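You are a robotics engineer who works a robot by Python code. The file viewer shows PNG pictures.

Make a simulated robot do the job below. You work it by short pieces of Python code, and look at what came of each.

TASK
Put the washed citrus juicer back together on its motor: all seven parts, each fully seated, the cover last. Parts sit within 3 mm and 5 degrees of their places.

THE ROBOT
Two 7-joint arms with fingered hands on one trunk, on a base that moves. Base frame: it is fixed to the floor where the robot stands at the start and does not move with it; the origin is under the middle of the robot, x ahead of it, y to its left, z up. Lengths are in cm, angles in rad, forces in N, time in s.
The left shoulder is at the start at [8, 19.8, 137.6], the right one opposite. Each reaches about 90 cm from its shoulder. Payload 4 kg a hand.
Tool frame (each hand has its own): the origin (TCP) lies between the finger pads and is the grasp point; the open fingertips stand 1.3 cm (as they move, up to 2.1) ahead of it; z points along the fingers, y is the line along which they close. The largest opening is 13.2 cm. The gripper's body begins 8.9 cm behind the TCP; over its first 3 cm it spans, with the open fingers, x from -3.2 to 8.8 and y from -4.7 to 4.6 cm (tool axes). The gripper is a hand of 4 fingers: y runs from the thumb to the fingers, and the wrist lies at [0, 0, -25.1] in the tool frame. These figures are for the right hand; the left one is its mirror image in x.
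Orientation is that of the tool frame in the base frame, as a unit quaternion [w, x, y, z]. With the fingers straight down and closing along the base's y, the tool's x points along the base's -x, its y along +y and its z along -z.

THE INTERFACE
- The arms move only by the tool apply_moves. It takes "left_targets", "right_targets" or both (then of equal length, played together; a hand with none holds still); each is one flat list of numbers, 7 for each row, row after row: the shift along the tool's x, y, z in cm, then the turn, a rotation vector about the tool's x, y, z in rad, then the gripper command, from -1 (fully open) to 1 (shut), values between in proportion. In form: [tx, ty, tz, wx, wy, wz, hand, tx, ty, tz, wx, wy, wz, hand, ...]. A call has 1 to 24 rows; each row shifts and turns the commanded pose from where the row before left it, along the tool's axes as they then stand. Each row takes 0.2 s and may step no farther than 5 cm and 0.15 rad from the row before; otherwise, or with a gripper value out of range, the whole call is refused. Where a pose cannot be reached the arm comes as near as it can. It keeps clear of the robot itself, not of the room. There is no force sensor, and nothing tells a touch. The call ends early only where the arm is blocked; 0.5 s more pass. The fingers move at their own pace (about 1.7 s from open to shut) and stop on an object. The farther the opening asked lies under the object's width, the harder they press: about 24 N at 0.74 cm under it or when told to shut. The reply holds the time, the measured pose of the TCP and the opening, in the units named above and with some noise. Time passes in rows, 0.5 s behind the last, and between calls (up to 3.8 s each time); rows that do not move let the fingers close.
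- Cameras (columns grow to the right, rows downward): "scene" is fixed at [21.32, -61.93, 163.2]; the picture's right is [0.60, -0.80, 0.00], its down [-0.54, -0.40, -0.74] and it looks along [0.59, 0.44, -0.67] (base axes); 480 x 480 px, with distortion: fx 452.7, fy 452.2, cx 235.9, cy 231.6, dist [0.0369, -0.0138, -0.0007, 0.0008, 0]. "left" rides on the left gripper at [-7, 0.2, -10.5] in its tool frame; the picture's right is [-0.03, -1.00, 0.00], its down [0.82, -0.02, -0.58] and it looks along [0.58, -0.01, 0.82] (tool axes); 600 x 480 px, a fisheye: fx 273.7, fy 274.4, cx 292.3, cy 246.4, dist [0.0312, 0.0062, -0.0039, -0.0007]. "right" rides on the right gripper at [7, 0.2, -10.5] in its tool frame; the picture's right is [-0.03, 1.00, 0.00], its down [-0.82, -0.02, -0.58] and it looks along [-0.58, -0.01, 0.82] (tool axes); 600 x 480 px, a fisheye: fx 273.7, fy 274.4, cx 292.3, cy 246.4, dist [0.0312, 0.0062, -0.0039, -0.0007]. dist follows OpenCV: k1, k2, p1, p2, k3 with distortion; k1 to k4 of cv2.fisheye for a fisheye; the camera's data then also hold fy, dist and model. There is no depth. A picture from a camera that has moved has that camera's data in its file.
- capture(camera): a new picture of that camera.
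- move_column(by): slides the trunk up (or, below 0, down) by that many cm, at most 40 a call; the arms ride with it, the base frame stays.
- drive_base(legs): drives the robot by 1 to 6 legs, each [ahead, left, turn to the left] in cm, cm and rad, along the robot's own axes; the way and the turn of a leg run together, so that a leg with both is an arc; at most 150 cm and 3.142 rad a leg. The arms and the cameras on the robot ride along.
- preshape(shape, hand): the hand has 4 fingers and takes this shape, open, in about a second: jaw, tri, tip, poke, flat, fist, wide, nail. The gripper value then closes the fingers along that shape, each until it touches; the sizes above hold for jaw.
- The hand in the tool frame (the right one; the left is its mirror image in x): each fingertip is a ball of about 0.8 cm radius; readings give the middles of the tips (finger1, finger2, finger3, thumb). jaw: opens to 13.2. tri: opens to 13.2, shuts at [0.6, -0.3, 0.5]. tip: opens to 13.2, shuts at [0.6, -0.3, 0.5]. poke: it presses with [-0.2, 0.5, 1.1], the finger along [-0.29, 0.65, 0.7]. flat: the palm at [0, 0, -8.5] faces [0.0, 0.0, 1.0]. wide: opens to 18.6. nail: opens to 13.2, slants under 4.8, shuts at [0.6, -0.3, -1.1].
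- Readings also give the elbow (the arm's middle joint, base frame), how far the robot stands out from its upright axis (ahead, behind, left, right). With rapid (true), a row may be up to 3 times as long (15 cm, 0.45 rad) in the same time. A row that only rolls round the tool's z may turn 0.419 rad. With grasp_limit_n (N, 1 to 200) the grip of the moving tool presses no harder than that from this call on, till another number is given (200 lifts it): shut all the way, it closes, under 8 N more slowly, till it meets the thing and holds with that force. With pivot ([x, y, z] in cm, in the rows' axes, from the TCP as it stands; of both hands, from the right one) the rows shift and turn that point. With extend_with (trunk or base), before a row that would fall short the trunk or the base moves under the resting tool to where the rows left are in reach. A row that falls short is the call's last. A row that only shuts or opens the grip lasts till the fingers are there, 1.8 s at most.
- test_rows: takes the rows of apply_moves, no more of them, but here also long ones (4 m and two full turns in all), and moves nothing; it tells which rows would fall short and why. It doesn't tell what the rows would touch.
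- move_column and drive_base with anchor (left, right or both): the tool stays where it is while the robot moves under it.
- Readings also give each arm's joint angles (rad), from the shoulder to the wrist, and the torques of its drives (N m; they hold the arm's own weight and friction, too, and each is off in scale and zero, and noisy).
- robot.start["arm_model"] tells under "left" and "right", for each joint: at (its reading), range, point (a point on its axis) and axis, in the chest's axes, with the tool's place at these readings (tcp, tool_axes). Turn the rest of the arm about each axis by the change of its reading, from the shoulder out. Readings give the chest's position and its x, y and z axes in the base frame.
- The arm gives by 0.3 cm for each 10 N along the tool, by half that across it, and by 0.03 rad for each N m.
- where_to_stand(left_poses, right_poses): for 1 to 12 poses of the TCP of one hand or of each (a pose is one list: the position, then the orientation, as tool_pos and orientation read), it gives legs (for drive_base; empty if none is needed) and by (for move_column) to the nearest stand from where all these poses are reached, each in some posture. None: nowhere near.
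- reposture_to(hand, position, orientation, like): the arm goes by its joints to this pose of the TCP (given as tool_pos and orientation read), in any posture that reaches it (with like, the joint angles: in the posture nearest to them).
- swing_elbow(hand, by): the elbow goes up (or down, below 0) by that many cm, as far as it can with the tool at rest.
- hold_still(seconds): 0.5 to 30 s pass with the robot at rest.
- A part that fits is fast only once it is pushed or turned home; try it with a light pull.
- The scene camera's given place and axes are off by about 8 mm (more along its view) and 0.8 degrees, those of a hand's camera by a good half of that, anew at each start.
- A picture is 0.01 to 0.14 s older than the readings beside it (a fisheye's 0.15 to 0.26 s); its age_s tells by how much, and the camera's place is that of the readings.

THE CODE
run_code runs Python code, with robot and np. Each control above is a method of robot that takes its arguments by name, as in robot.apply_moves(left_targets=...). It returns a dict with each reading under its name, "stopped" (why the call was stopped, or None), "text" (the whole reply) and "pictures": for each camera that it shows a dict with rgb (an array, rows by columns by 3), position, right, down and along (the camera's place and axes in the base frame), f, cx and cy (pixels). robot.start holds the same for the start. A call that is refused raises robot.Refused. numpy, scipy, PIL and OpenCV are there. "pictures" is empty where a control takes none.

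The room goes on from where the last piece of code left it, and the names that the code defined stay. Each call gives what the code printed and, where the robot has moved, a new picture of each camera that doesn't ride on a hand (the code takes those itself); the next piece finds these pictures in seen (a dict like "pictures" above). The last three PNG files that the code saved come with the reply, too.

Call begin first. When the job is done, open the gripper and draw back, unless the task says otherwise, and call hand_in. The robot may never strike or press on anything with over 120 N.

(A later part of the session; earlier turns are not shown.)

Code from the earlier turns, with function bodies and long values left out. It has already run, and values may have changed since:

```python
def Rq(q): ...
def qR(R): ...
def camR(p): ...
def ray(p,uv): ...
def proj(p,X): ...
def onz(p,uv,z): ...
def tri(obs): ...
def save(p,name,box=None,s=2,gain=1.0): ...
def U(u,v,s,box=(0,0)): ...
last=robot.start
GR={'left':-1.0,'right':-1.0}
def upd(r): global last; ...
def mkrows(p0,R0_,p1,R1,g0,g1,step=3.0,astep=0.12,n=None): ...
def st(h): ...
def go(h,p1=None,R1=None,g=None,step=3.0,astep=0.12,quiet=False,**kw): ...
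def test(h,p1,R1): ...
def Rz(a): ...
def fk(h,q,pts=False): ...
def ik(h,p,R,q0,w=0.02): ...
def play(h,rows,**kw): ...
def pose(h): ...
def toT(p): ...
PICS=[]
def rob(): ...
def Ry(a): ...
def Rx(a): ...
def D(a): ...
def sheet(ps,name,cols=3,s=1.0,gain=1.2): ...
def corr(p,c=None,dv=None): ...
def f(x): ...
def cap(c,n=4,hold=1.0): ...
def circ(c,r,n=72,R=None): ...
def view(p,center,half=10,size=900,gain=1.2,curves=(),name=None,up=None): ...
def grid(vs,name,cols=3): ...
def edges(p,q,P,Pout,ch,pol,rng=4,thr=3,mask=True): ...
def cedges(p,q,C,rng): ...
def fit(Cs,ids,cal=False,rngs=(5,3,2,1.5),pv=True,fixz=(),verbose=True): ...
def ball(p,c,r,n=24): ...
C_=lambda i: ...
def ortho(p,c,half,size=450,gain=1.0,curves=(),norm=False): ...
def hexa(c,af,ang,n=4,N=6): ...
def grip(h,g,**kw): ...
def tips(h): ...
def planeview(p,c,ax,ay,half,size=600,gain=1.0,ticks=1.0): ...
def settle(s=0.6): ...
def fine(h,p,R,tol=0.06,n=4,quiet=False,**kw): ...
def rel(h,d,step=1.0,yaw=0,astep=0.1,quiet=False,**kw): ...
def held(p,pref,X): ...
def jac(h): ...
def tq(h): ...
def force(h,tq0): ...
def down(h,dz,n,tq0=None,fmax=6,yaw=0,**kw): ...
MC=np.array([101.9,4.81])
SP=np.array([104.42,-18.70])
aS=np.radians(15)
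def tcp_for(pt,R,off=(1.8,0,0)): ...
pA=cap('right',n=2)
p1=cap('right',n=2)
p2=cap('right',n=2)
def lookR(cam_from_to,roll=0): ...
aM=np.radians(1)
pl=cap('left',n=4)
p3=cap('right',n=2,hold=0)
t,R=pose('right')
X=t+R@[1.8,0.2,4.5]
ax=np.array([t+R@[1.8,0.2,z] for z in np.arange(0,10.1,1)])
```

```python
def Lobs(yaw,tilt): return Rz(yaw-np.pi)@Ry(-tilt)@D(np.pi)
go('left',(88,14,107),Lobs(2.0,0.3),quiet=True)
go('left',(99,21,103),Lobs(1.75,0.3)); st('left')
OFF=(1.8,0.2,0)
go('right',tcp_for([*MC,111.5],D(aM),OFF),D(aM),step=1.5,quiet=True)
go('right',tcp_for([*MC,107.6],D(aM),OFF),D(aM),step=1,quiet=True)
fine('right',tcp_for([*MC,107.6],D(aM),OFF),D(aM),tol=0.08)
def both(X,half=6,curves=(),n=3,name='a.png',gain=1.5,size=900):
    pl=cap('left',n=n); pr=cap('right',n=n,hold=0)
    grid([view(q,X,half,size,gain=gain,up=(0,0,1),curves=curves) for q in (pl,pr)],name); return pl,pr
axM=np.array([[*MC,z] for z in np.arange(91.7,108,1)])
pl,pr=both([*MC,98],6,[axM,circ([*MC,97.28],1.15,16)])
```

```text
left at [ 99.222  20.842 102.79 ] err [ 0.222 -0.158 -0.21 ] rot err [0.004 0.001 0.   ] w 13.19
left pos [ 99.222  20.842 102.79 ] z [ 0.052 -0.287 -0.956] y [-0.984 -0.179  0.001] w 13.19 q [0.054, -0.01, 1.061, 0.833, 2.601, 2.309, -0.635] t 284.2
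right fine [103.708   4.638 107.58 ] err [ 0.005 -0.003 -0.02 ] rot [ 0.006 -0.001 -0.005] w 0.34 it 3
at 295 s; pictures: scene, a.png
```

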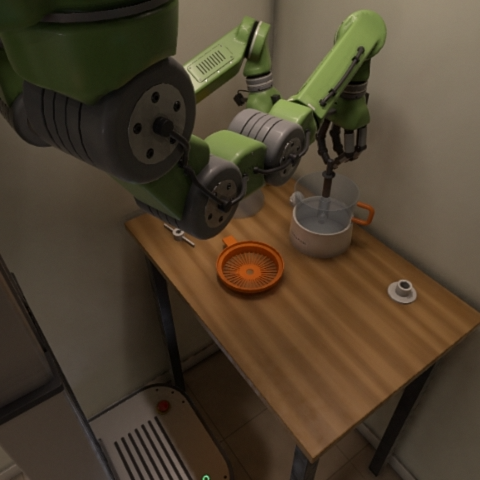

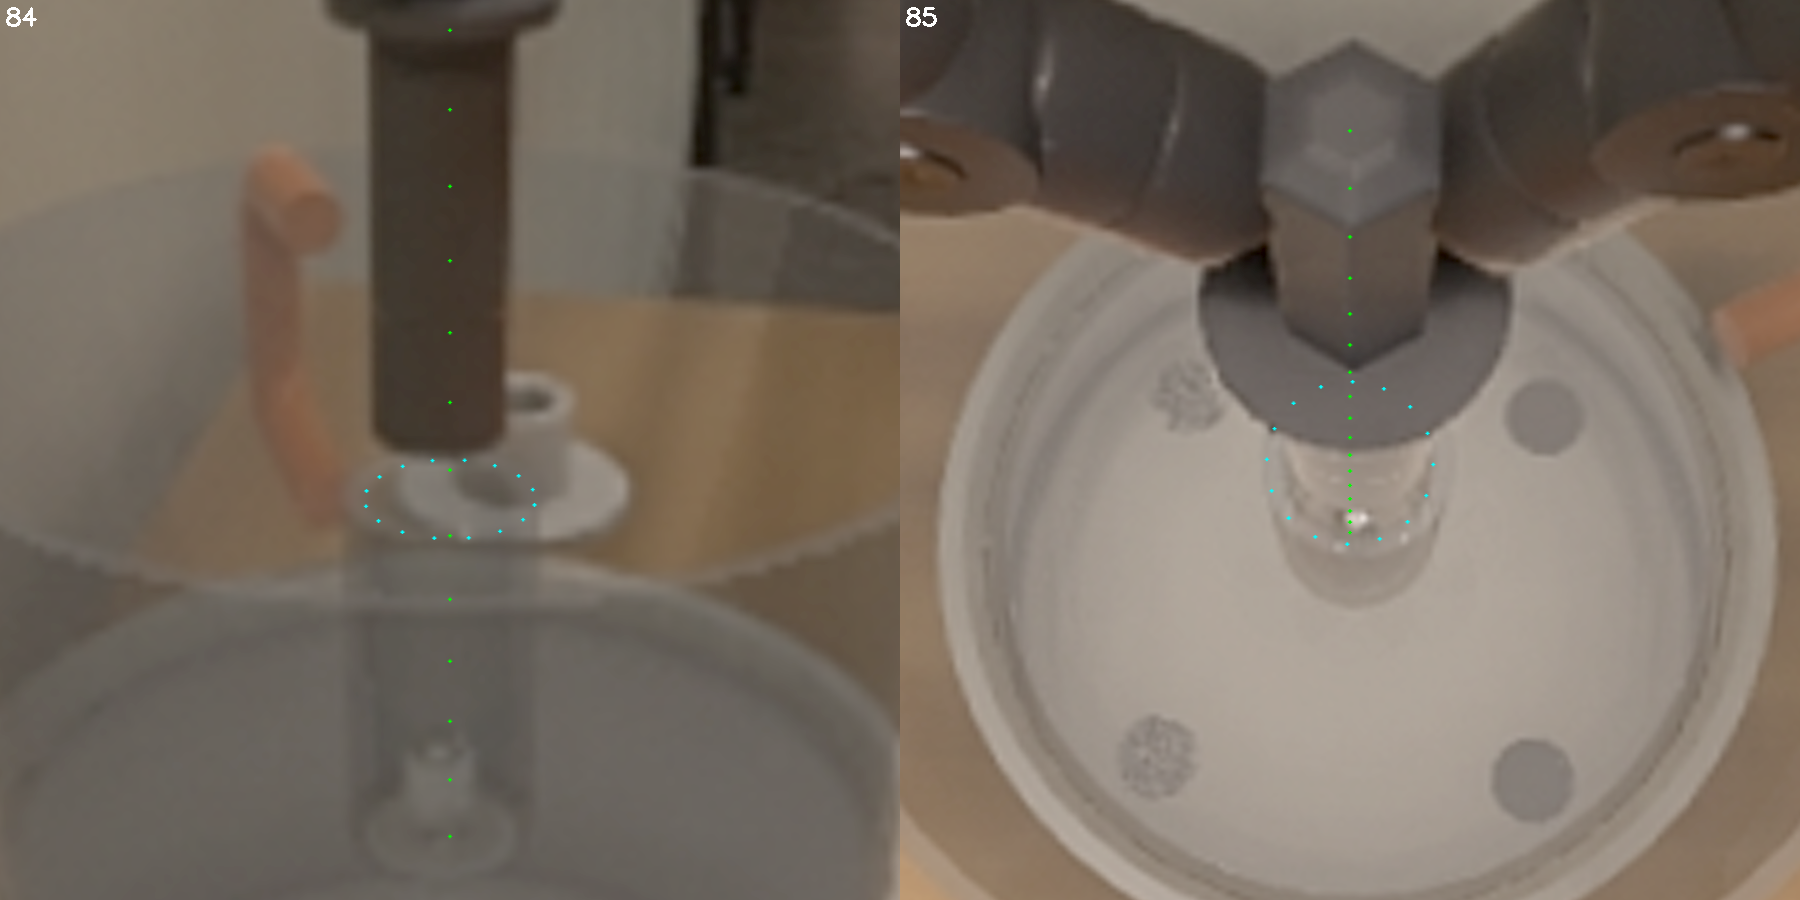

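```python
rel('right',[0,0,-1.5],step=0.3);settle()
rel('right',[0,0,-3.0],step=0.4);settle();st('right')
tq0=tq('right')
down('right',0.25,7,tq0,fmax=6)
pl,pr=both([*MC,97],6,[axM,circ([*MC,97.28],1.15,16)])
```

```text
right rel [103.773   4.732 106.04 ] moved [ 0.064  0.094 -1.54 ] z [ 0.001  0.006 -1.   ] w 0.34
right rel [103.754   4.758 103.18 ] moved [-0.009  0.029 -2.88 ] z [ 0.001  0.006 -1.   ] w 0.34
right pos [103.751   4.767 103.18 ] z [ 0.001  0.006 -1.   ] y [-0.013  1.     0.006] w 0.34 q [-0.337, 0.538, 0.531, 0.77, 2.297, 2.316, 1.042] t 299.8
[103.535   4.719 102.89 ] F [ 0.1 -0.1 -0.4] w 0.34 tilt [0.001 0.006]
[103.653   4.746 102.67 ] F [ 0.1 -0.3 -0.3] w 0.34 tilt [0.001 0.006]
[103.757   4.748 102.45 ] F [ 1.1  0.4 -0.7] w 0.34 tilt [0.001 0.006]
[103.65    4.788 102.24 ] F [ 0.4  0.2 -0.6] w 0.34 tilt [0.001 0.006]
[103.758   4.78  101.89 ] F [ 1.1  0.  -1.1] w 0.34 tilt [0.001 0.006]
[103.741   4.701 101.65 ] F [ 0.6 -0.2 -0.9] w 0.34 tilt [0.001 0.006]
[103.699   4.604 101.45 ] F [ 0.  -0.1  0.1] w 0.34 tilt [0.001 0.006]
at 309 s; pictures: scene, a.png
```

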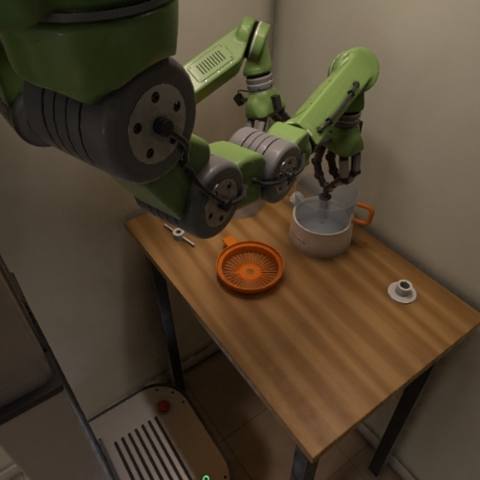

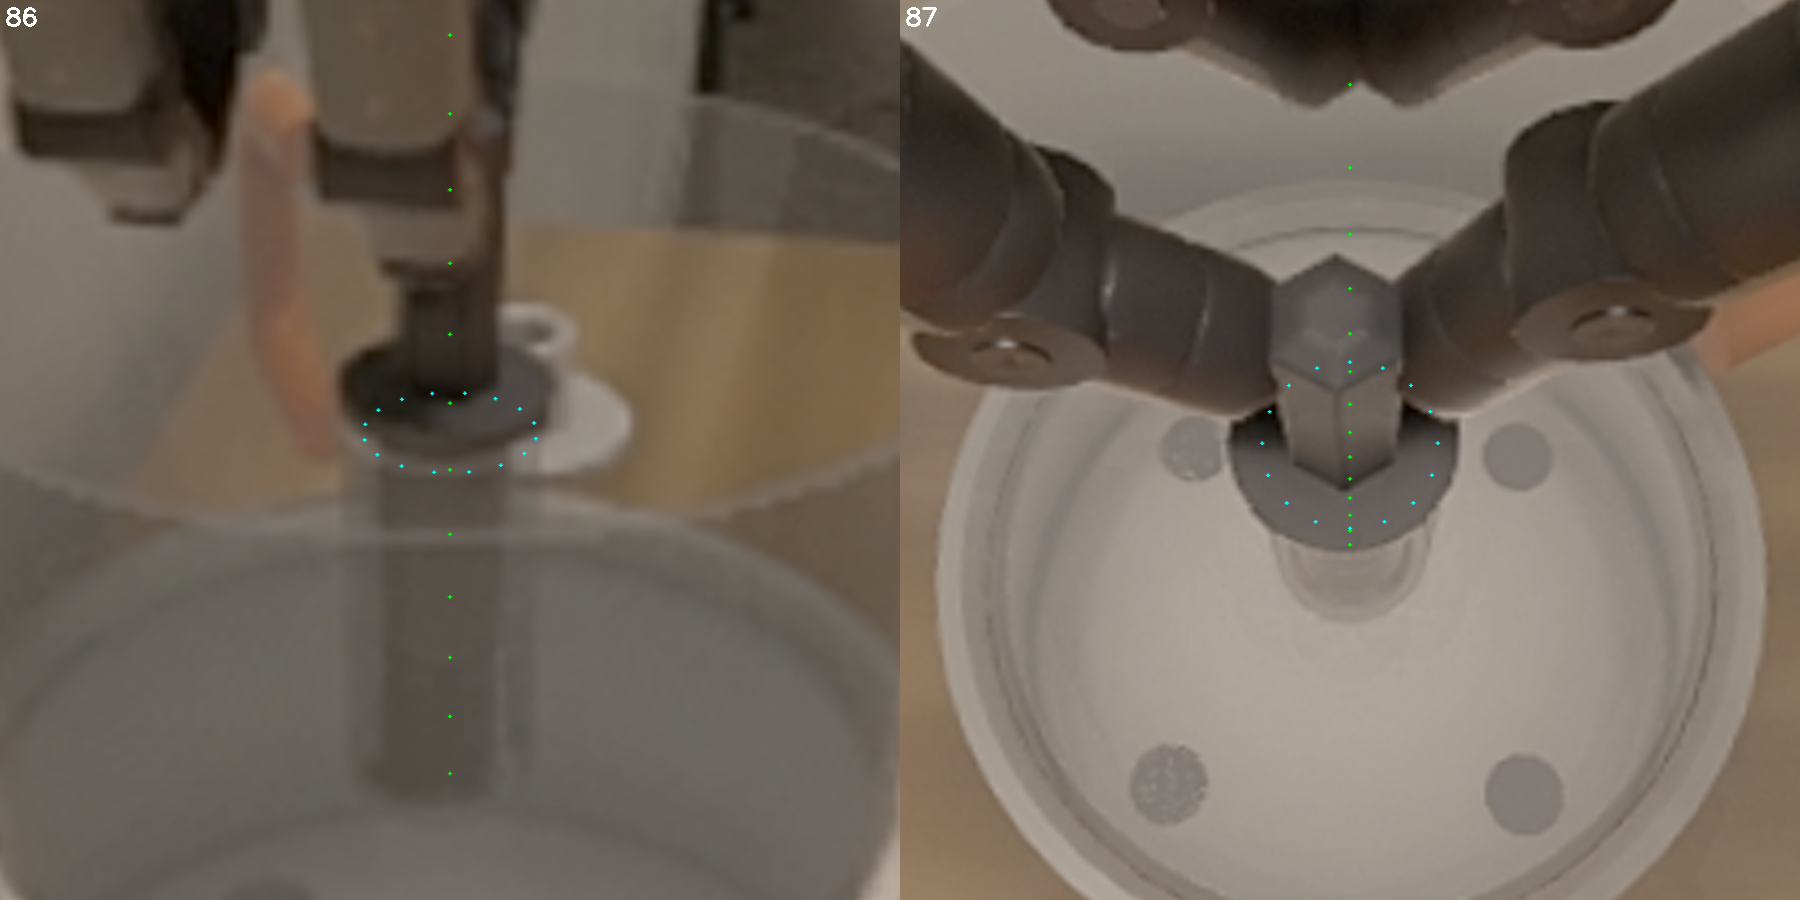

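```python
down('right',0.18,4,tq0,fmax=5)
pl,pr=both([*MC,97],6,[axM,circ([*MC,97.28],1.15,16)])
```

```text
[103.611   4.712 101.25 ] F [-0.1  0.3 -0.2] w 0.34 tilt [0.001 0.006]
[103.816   4.599 101.13 ] F [ 0.6 -0.2  1.6] w 0.34 tilt [0.001 0.006]
[103.674   4.68  101.09 ] F [ 0.6 -0.3  3.4] w 0.34 tilt [0.001 0.006]
[103.799   4.783 101.05 ] F [-0.2 -0.9  6.6] w 0.34 tilt [0.001 0.006]
at 313 s; pictures: scene, a.png
```

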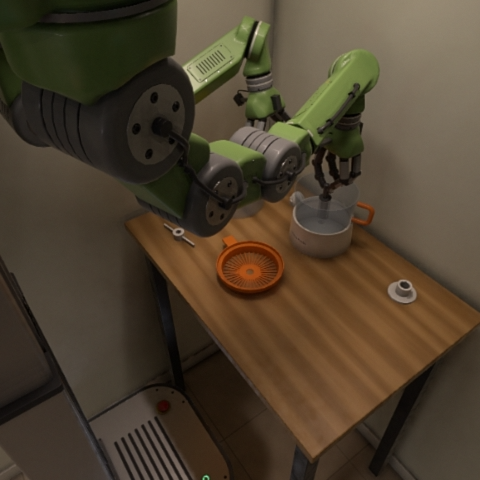

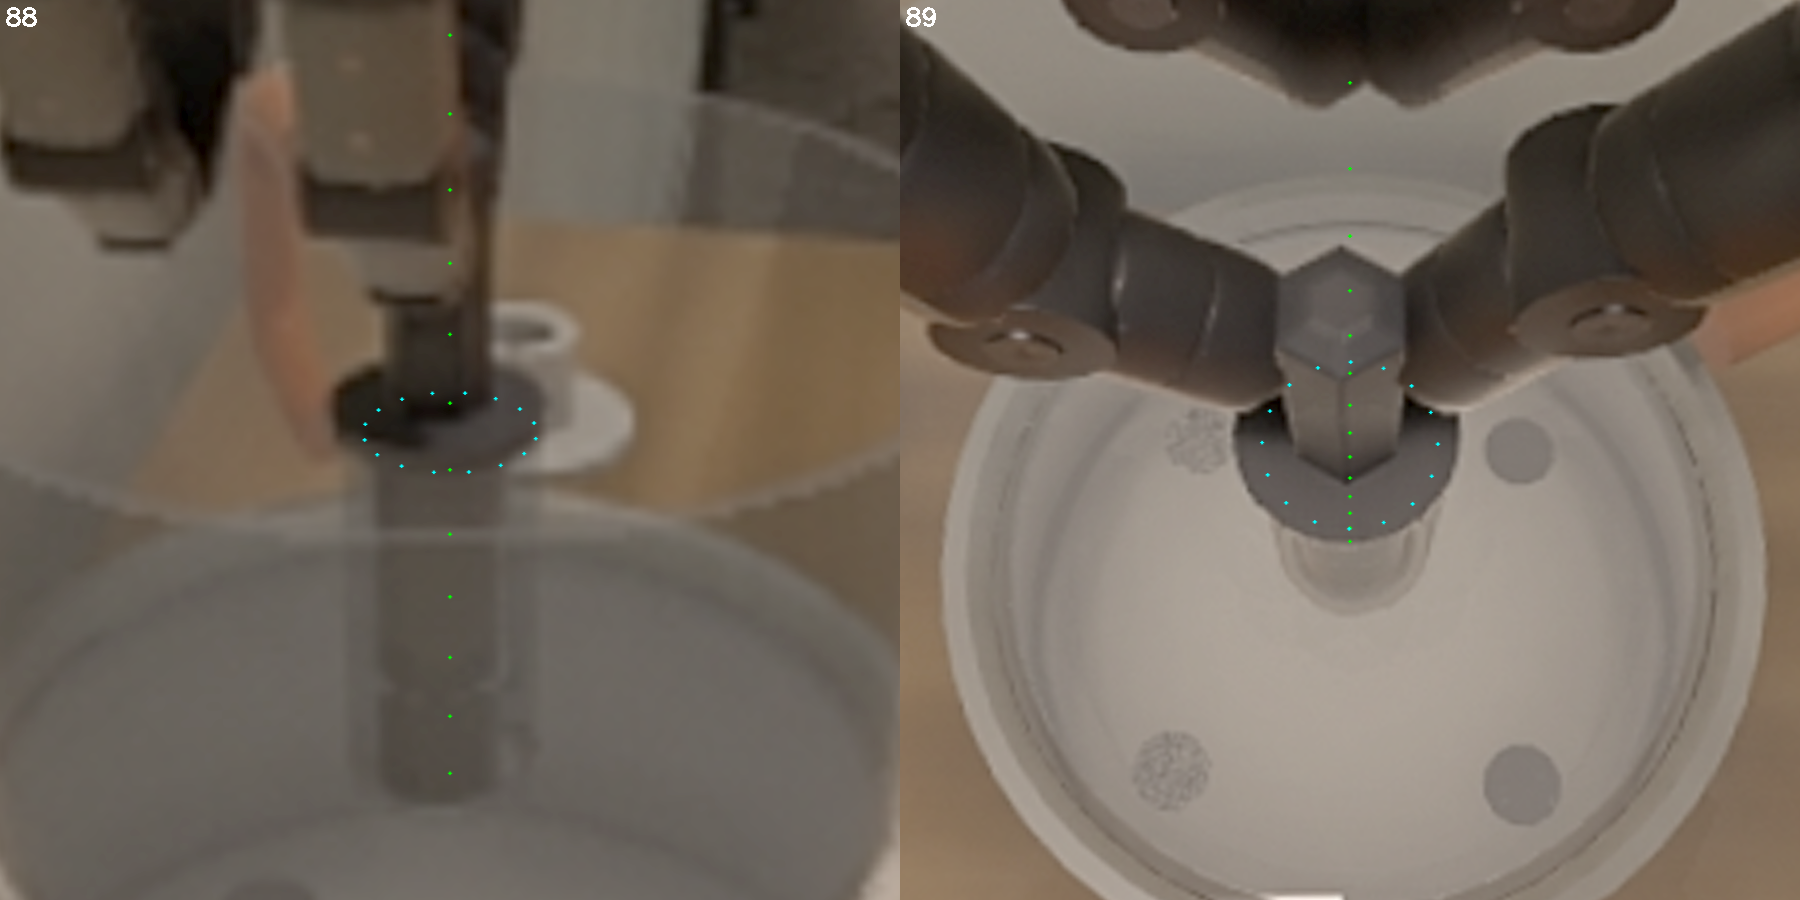

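```python
rel('right',[0,0,0.25],quiet=True)
grip('right',0.6);grip('right',0.3)
pr0=cap('right',n=3)
rel('right',[0,0,5],step=1)
grip('right',-1)
pl=cap('left',n=3);pr=cap('right',n=3,hold=0)
Cc={'collar':dict(x=np.array([*MC,97.6,1.45]),ch='L',pol=-1,thr=5,n=36,maxr=4,mask=False)}
fit(Cc,[pr0['id'],pl['id'],pr['id']],rngs=(4,3,2))
grid([view(pl,[*MC,97],6,600,gain=1.5,up=(0,0,1),curves=[axM,hexa([*MC,101.2],1.2,aM,2)]),ortho(pr0,[*MC,101.2],2,600,gain=1.5,curves=[hexa([*MC,101.2],1.2,aM,2)]),ortho(pr,[*MC,101.2],2,600,gain=1.5,curves=[hexa([*MC,101.2],1.2,aM,2)])],'a.png')
```

```text
right rel [103.596   4.791 106.01 ] moved [-0.131  0.147  5.17 ] z [ 0.001  0.006 -1.   ] w 4.58
collar [102.036   4.813  97.565   1.47 ] n 84 mad 0.14
at 321 s; pictures: scene, a.png
```

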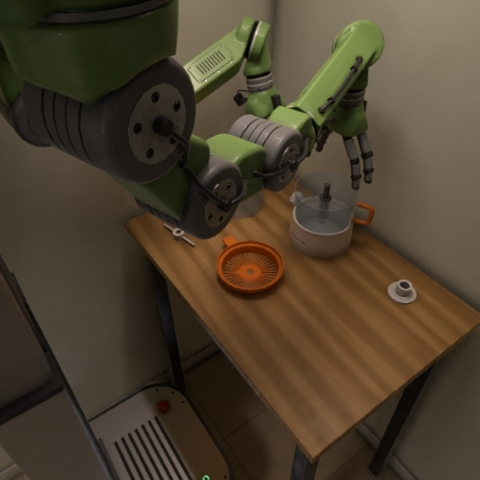

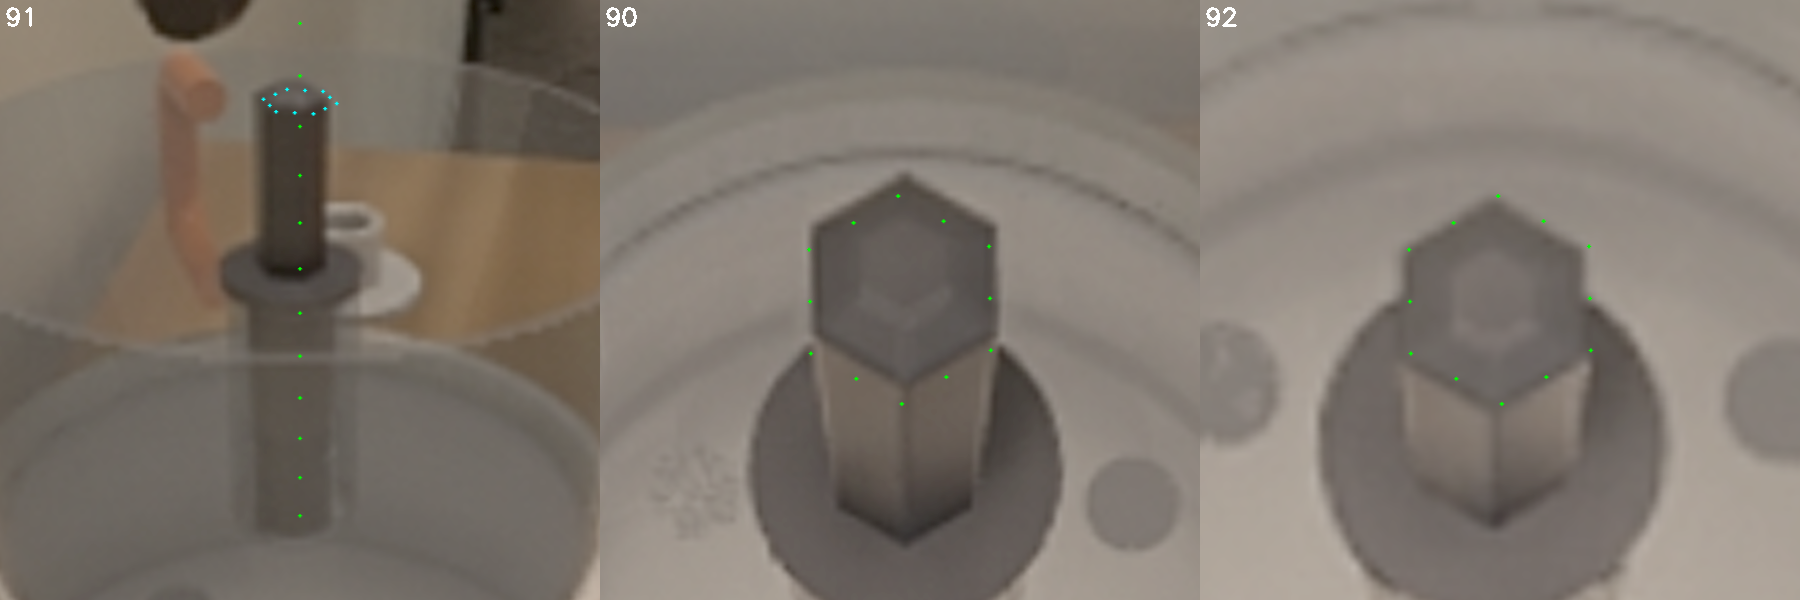

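```python
SC=np.array([81.02,5.32])
vs=[view(PICS[i],[*SC,86.5],12,900,gain=1.5,up=(0,0,1),curves=[circ([*SC,87.94],7.6),circ([*SC,87.0],7.6),circ([*SC,85],6.4)]) for i in (66,37)]
vs+=[view(PICS[i],[81,13.5,87],5,900,gain=1.5,up=(0,0,1),curves=[circ([*SC,87.94],7.6),circ([*SC,87.0],7.6)]) for i in (48,70)]
grid(vs,'a.png',2)
grid([ortho(PICS[i],[81,14,87.6],4,600,gain=1.2) for i in (41,42,47)],'b.png')
print(vs[0]['position'])
```

```text
[ 81.843 -27.484 101.774]
at 321 s; pictures: a.png, b.png
```

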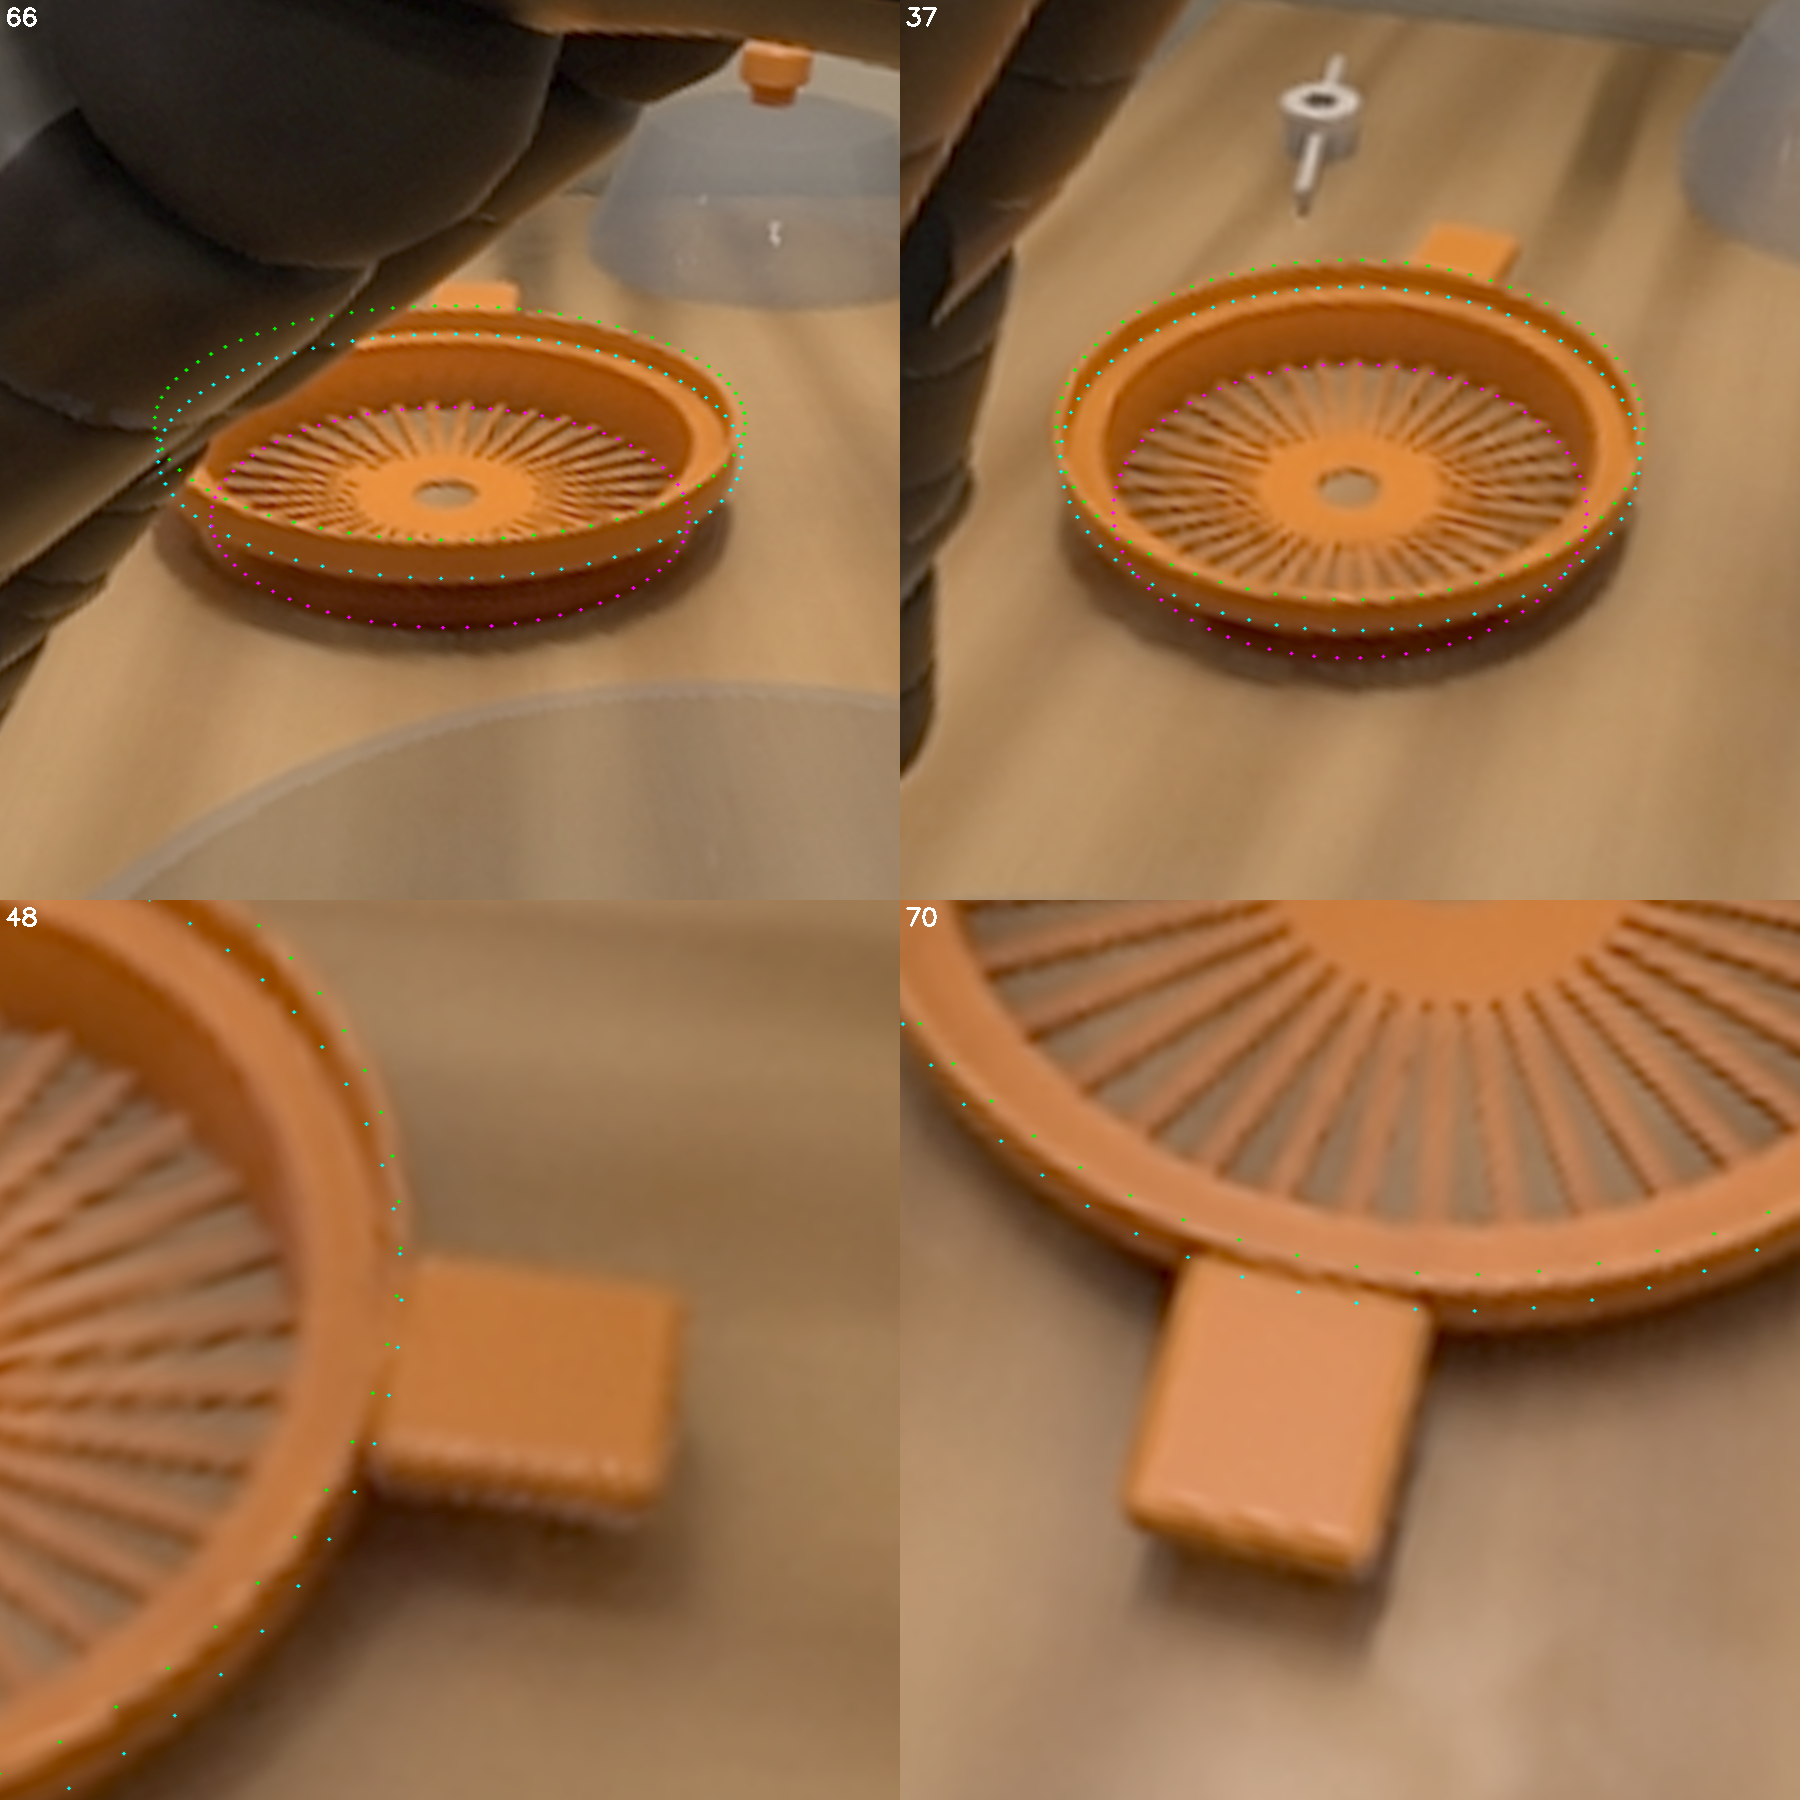

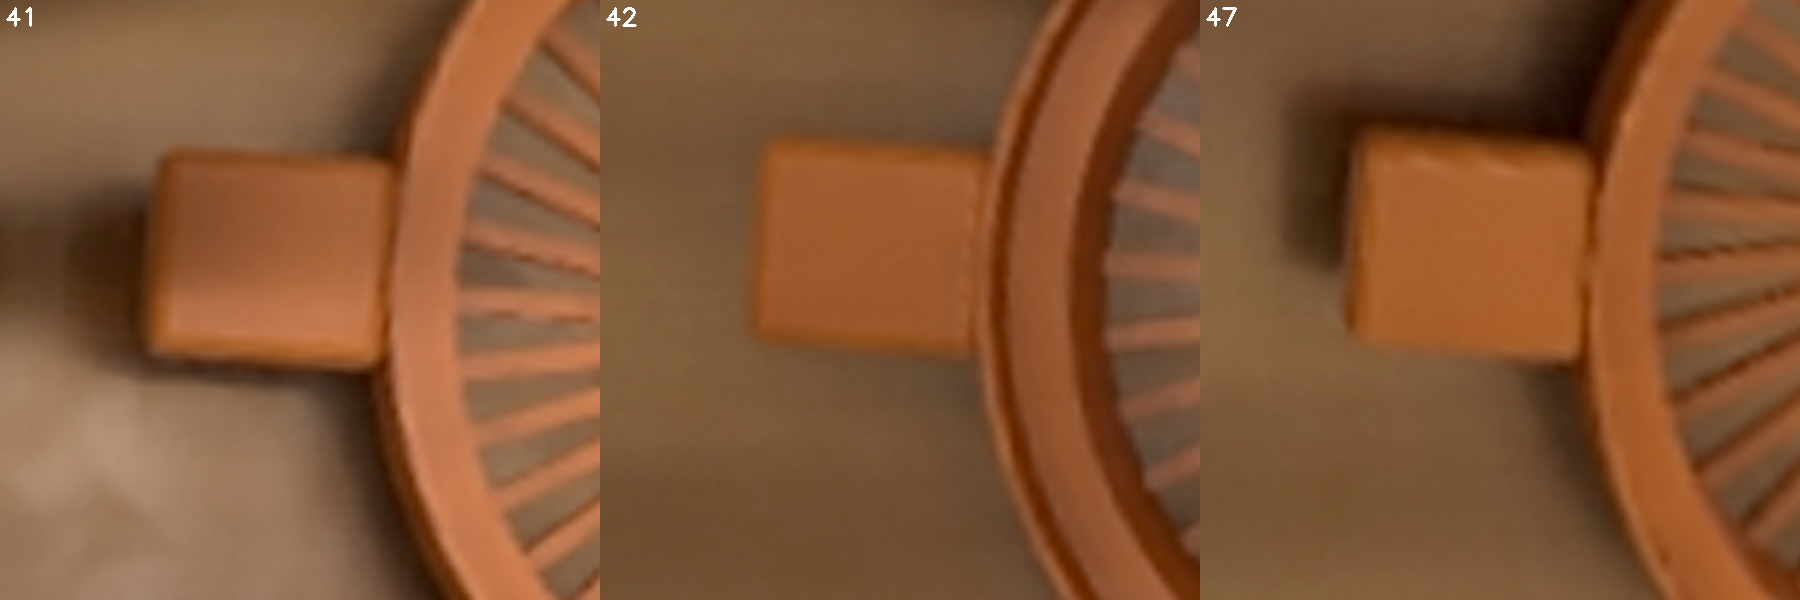

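```python
print('handle',tri([(C_(i),uv) for i,uv in []]) if False else '')
go('left',(99,23.5,103.5),Lobs(1.75,0.25),quiet=True)
go('right',(92,-10,106),D(0.6),quiet=True)
go('right',(84,-4,100),D(2.26),quiet=True); st('right')
upd(robot.preshape(shape='wide',hand='right')); GR['right']=-1
go('right',(*SC,95),D(2.26),quiet=True)
fine('right',(*SC,91),D(2.26),tol=0.15)
go('right',(*SC,87.25),D(2.26),step=0.8,quiet=True)
fine('right',(*SC,87.25),D(2.26),tol=0.08)
p=cap('right',n=2)
view(p,[*SC,86],12,900,gain=1.2,curves=[circ([*SC,87.94],7.6),circ([*SC,85.18],0.85,12)],name='a.png');st('right')
```

```text
handle 
right pos [ 84.001  -4.121 100.14 ] z [ 0.003 -0.005 -1.   ] y [-0.771 -0.636  0.001] w 13.01 q [-0.291, -0.695, 1.491, 1.038, 2.285, 2.316, -1.253] t 327.5
right fine [80.955  5.257 90.92 ] err [-0.065 -0.063 -0.08 ] rot [0.005 0.003 0.001] w 18.31 it 3
right fine [80.92   5.203 87.11 ] err [-0.1   -0.117 -0.14 ] rot [-0.001 -0.004 -0.005] w 18.31 it 3
right pos [80.92   5.203 87.11 ] z [ 0.004 -0.001 -1.   ] y [-0.775 -0.632 -0.002] w 18.31 q [-0.572, -0.456, 1.019, 1.021, 2.515, 1.925, -0.735] t 343.1
at 343 s; pictures: scene, a.png
```

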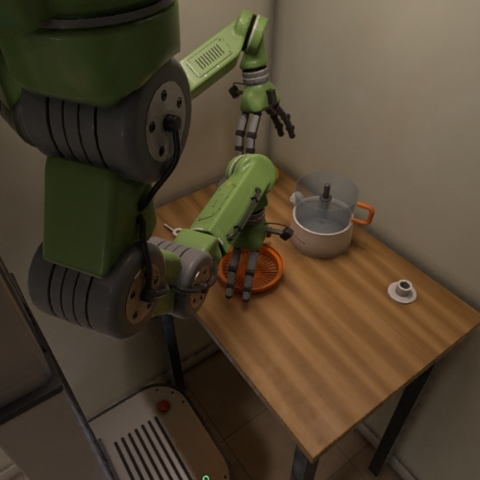

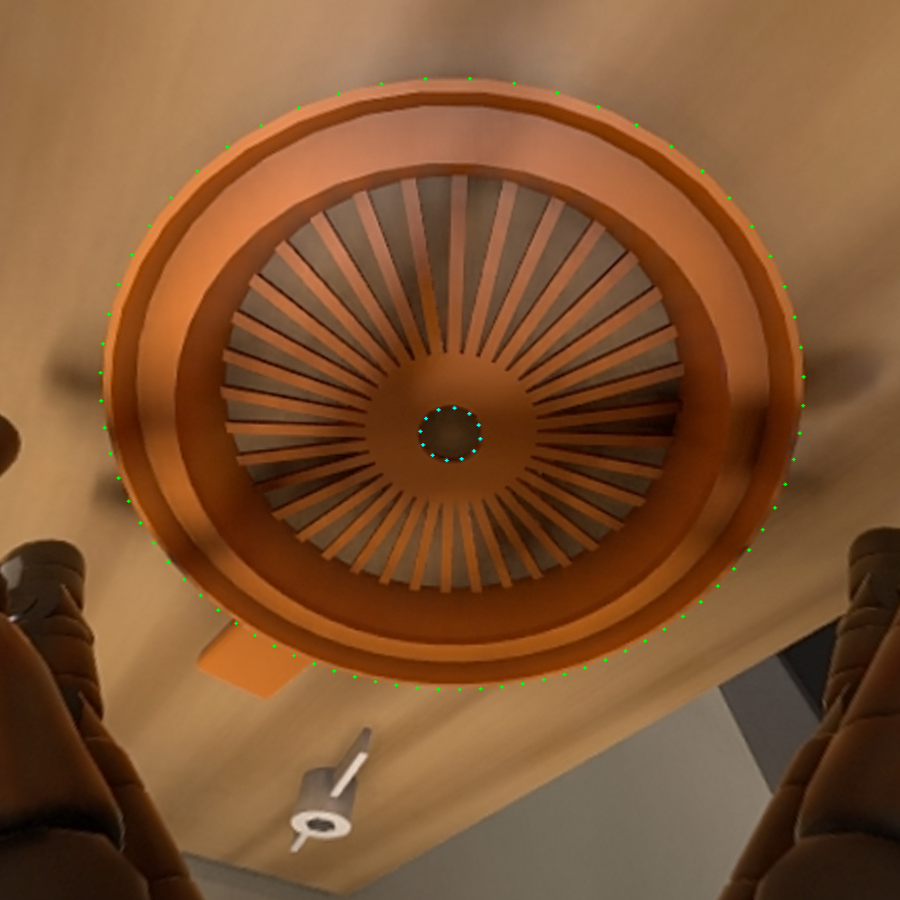

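```python
rel('right',[0.08,0.1,0.05],quiet=True)
grip('right',-0.78,grasp_limit_n=14); print(last['right_gripper_width'])
grip('right',1,grasp_limit_n=14); settle(1); print(last['right_gripper_width'],tips('right')); st('right')
pA=cap('right',n=2,hold=0)
rel('right',[0,0,3],step=0.5)
pB=cap('right',n=2); print(last['right_gripper_width'])
grid([view(q,held(q,pA,[*SC,86]),12,800,gain=1.2,curves=[held(q,pA,circ([*SC,87.94],7.6)),held(q,pA,circ([*SC,85.18],0.85,12))]) for q in (pA,pB)],'a.png')
```

```text
16.19
14.77 [[ 1.79  7.9   0.22]
 [-1.88  7.94  0.19]
 [-1.73 -8.11  0.16]
 [ 1.87 -8.12  0.11]]
right pos [81.076  5.337 87.34 ] z [ 0.004  0.001 -1.   ] y [-0.775 -0.632 -0.004] w 14.77 q [-0.574, -0.452, 1.021, 1.019, 2.513, 1.929, -0.735] t 347.0
right rel [80.982  5.339 90.2  ] moved [-0.095  0.001  2.86 ] z [ 0.004  0.001 -1.   ] w 14.73
14.76
at 350 s; pictures: scene, a.png
```

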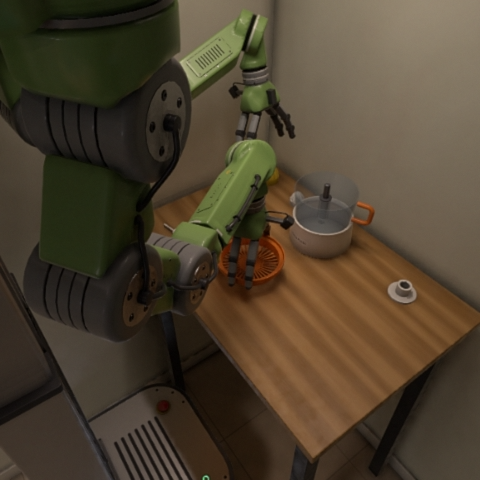

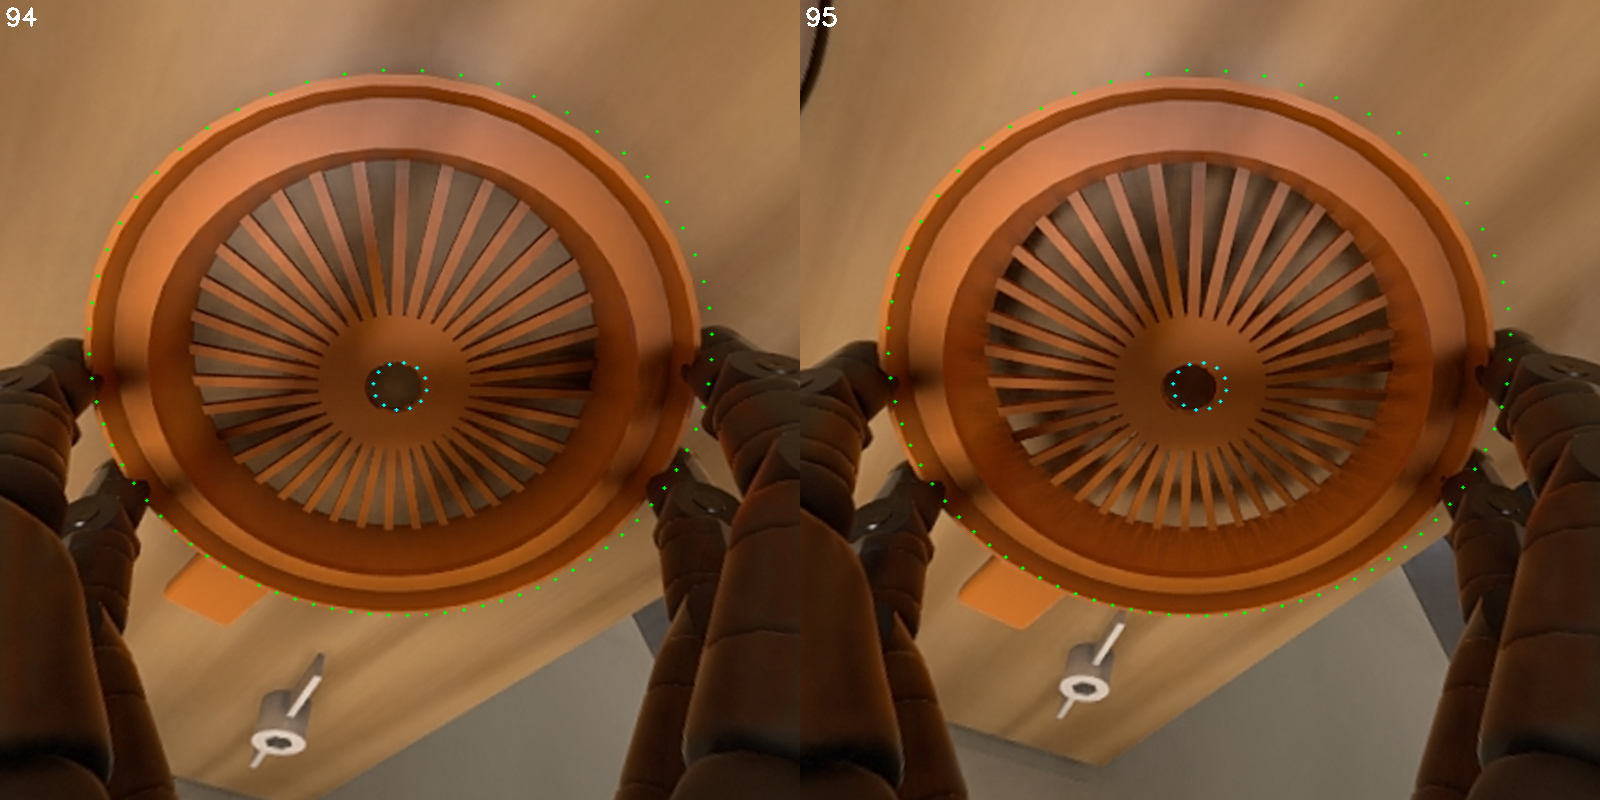

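```python
go('right',(81,4,96),D(2.26),step=1.2,quiet=True)
go('right',(84,-8,102),D(1.3),step=1.5,astep=0.08,quiet=True)
go('right',(88,-10,106.5),D(-0.35),step=1.5,astep=0.08)
go('right',(*MC,106.5),D(-0.35),step=1.5)
p=cap('right',n=2)
def inhand(p,C,zt):
    """fit circle of known tool-z in a single view; returns tool coords"""
    t,R=p['tool'];c=t+R@np.array(zt);C=dict(C);C['x']=np.r_[c,C['r']];C['fix']={2:c[2]}
    if C.get('fixr'): C['fix']={3:C['r']}
    cs={'c':C};fit(cs,[p['id']],pv=False,rngs=C.get('rngs',(5,3,2)),verbose=True);return R.T@(C['x'][:3]-t),C['x']
t,R=p['tool']
o,x=inhand(p,dict(r=7.6,ch='O',pol=1,mask=False,fixr=True,sel=lambda p,P:np.abs(((P-p['tool'][0])@p['tool'][1])[:,0])>4),(0,-0.3,-0.6));print(o)
o,x=inhand(p,dict(r=0.85,ch='O',pol=-1,mask=False,n=24,rngs=(4,3,2)),(0,-0.3,o[2]+2.76));print(o)
view(p,t,12,900,gain=1.2,curves=[circ(x[:3],x[3],12),hexa([*MC,101.2],1.2,0,2)],name='a.png');
```

```text
right at [ 88.052 -10.048 106.42 ] err [ 0.052 -0.048 -0.08 ] rot err [0.002 0.004 0.002] w 14.75
right at [101.832   5.087 106.7  ] err [-0.068  0.277  0.2  ] rot err [-0.    -0.002  0.002] w 14.75
c [101.962   5.022 107.198   7.6  ] n 42 mad 0.13
[-0.191  0.006 -0.508]
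c [101.914   5.026 104.438   0.843] n 24 mad 0.17
[-0.139 -0.008  2.252]
at 364 s; pictures: scene, a.png
```

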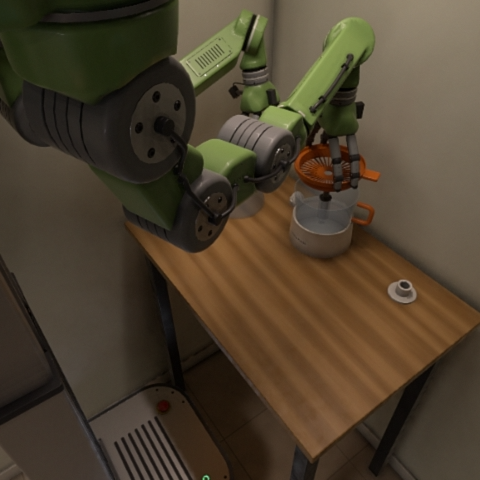

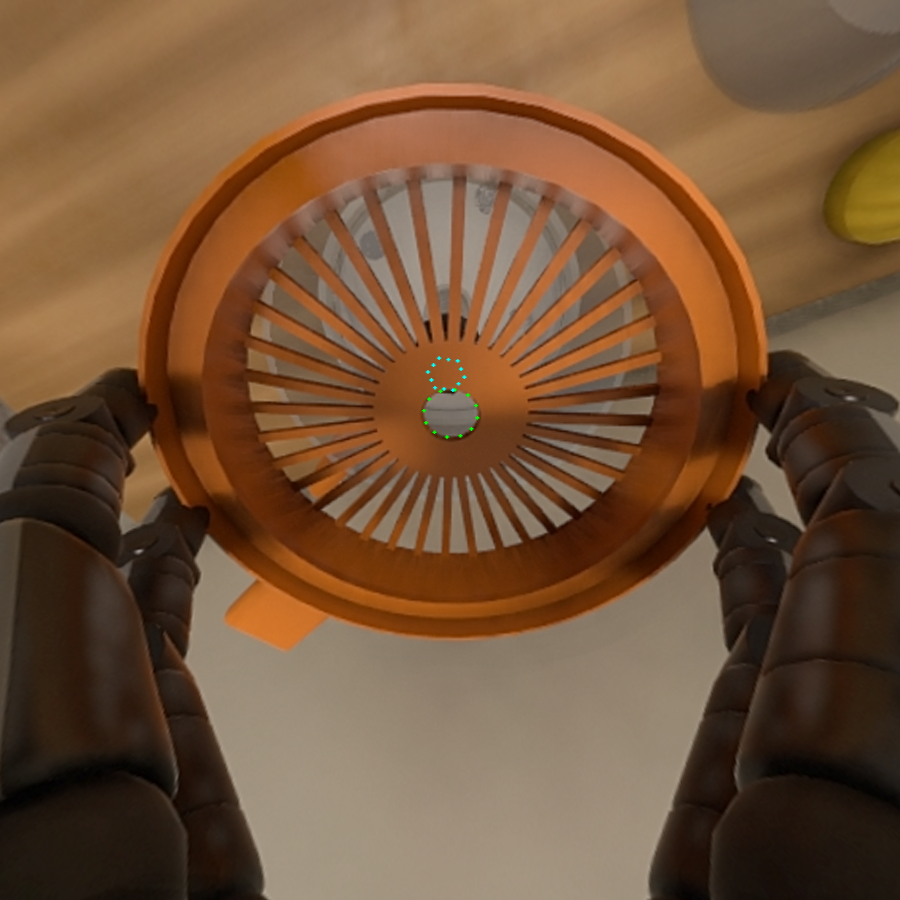

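```python
OFF=(-0.15,0,0); ST=np.array([101.96,4.81]); Rp=D(-0.35)
go('right',tcp_for([*ST,104.4],Rp,OFF),Rp,step=0.6,quiet=True)
fine('right',tcp_for([*ST,104.3],Rp,OFF),Rp,tol=0.08)
pl=cap('left',n=3);pr=cap('right',n=3,hold=0)
t,R=pr['tool'];hole=circ(t+R@[-0.14,0,2.25],0.85,16)
grid([view(pl,[*MC,101],9,900,gain=1.4,up=(0,0,1),curves=[hexa([*ST,101.2],1.2,0,2),hole,circ([*MC,99.72],7.12)]),view(pr,[*MC,101.5],3,900,gain=1.4,up=(0,0,1),curves=[hexa([*ST,101.2],1.2,0,2),hole])],'a.png')
```

```text
right fine [101.954   4.937 104.25 ] err [ 0.135  0.076 -0.05 ] rot [ 0.006 -0.004  0.   ] w 14.76 it 3
at 372 s; pictures: scene, a.png
```

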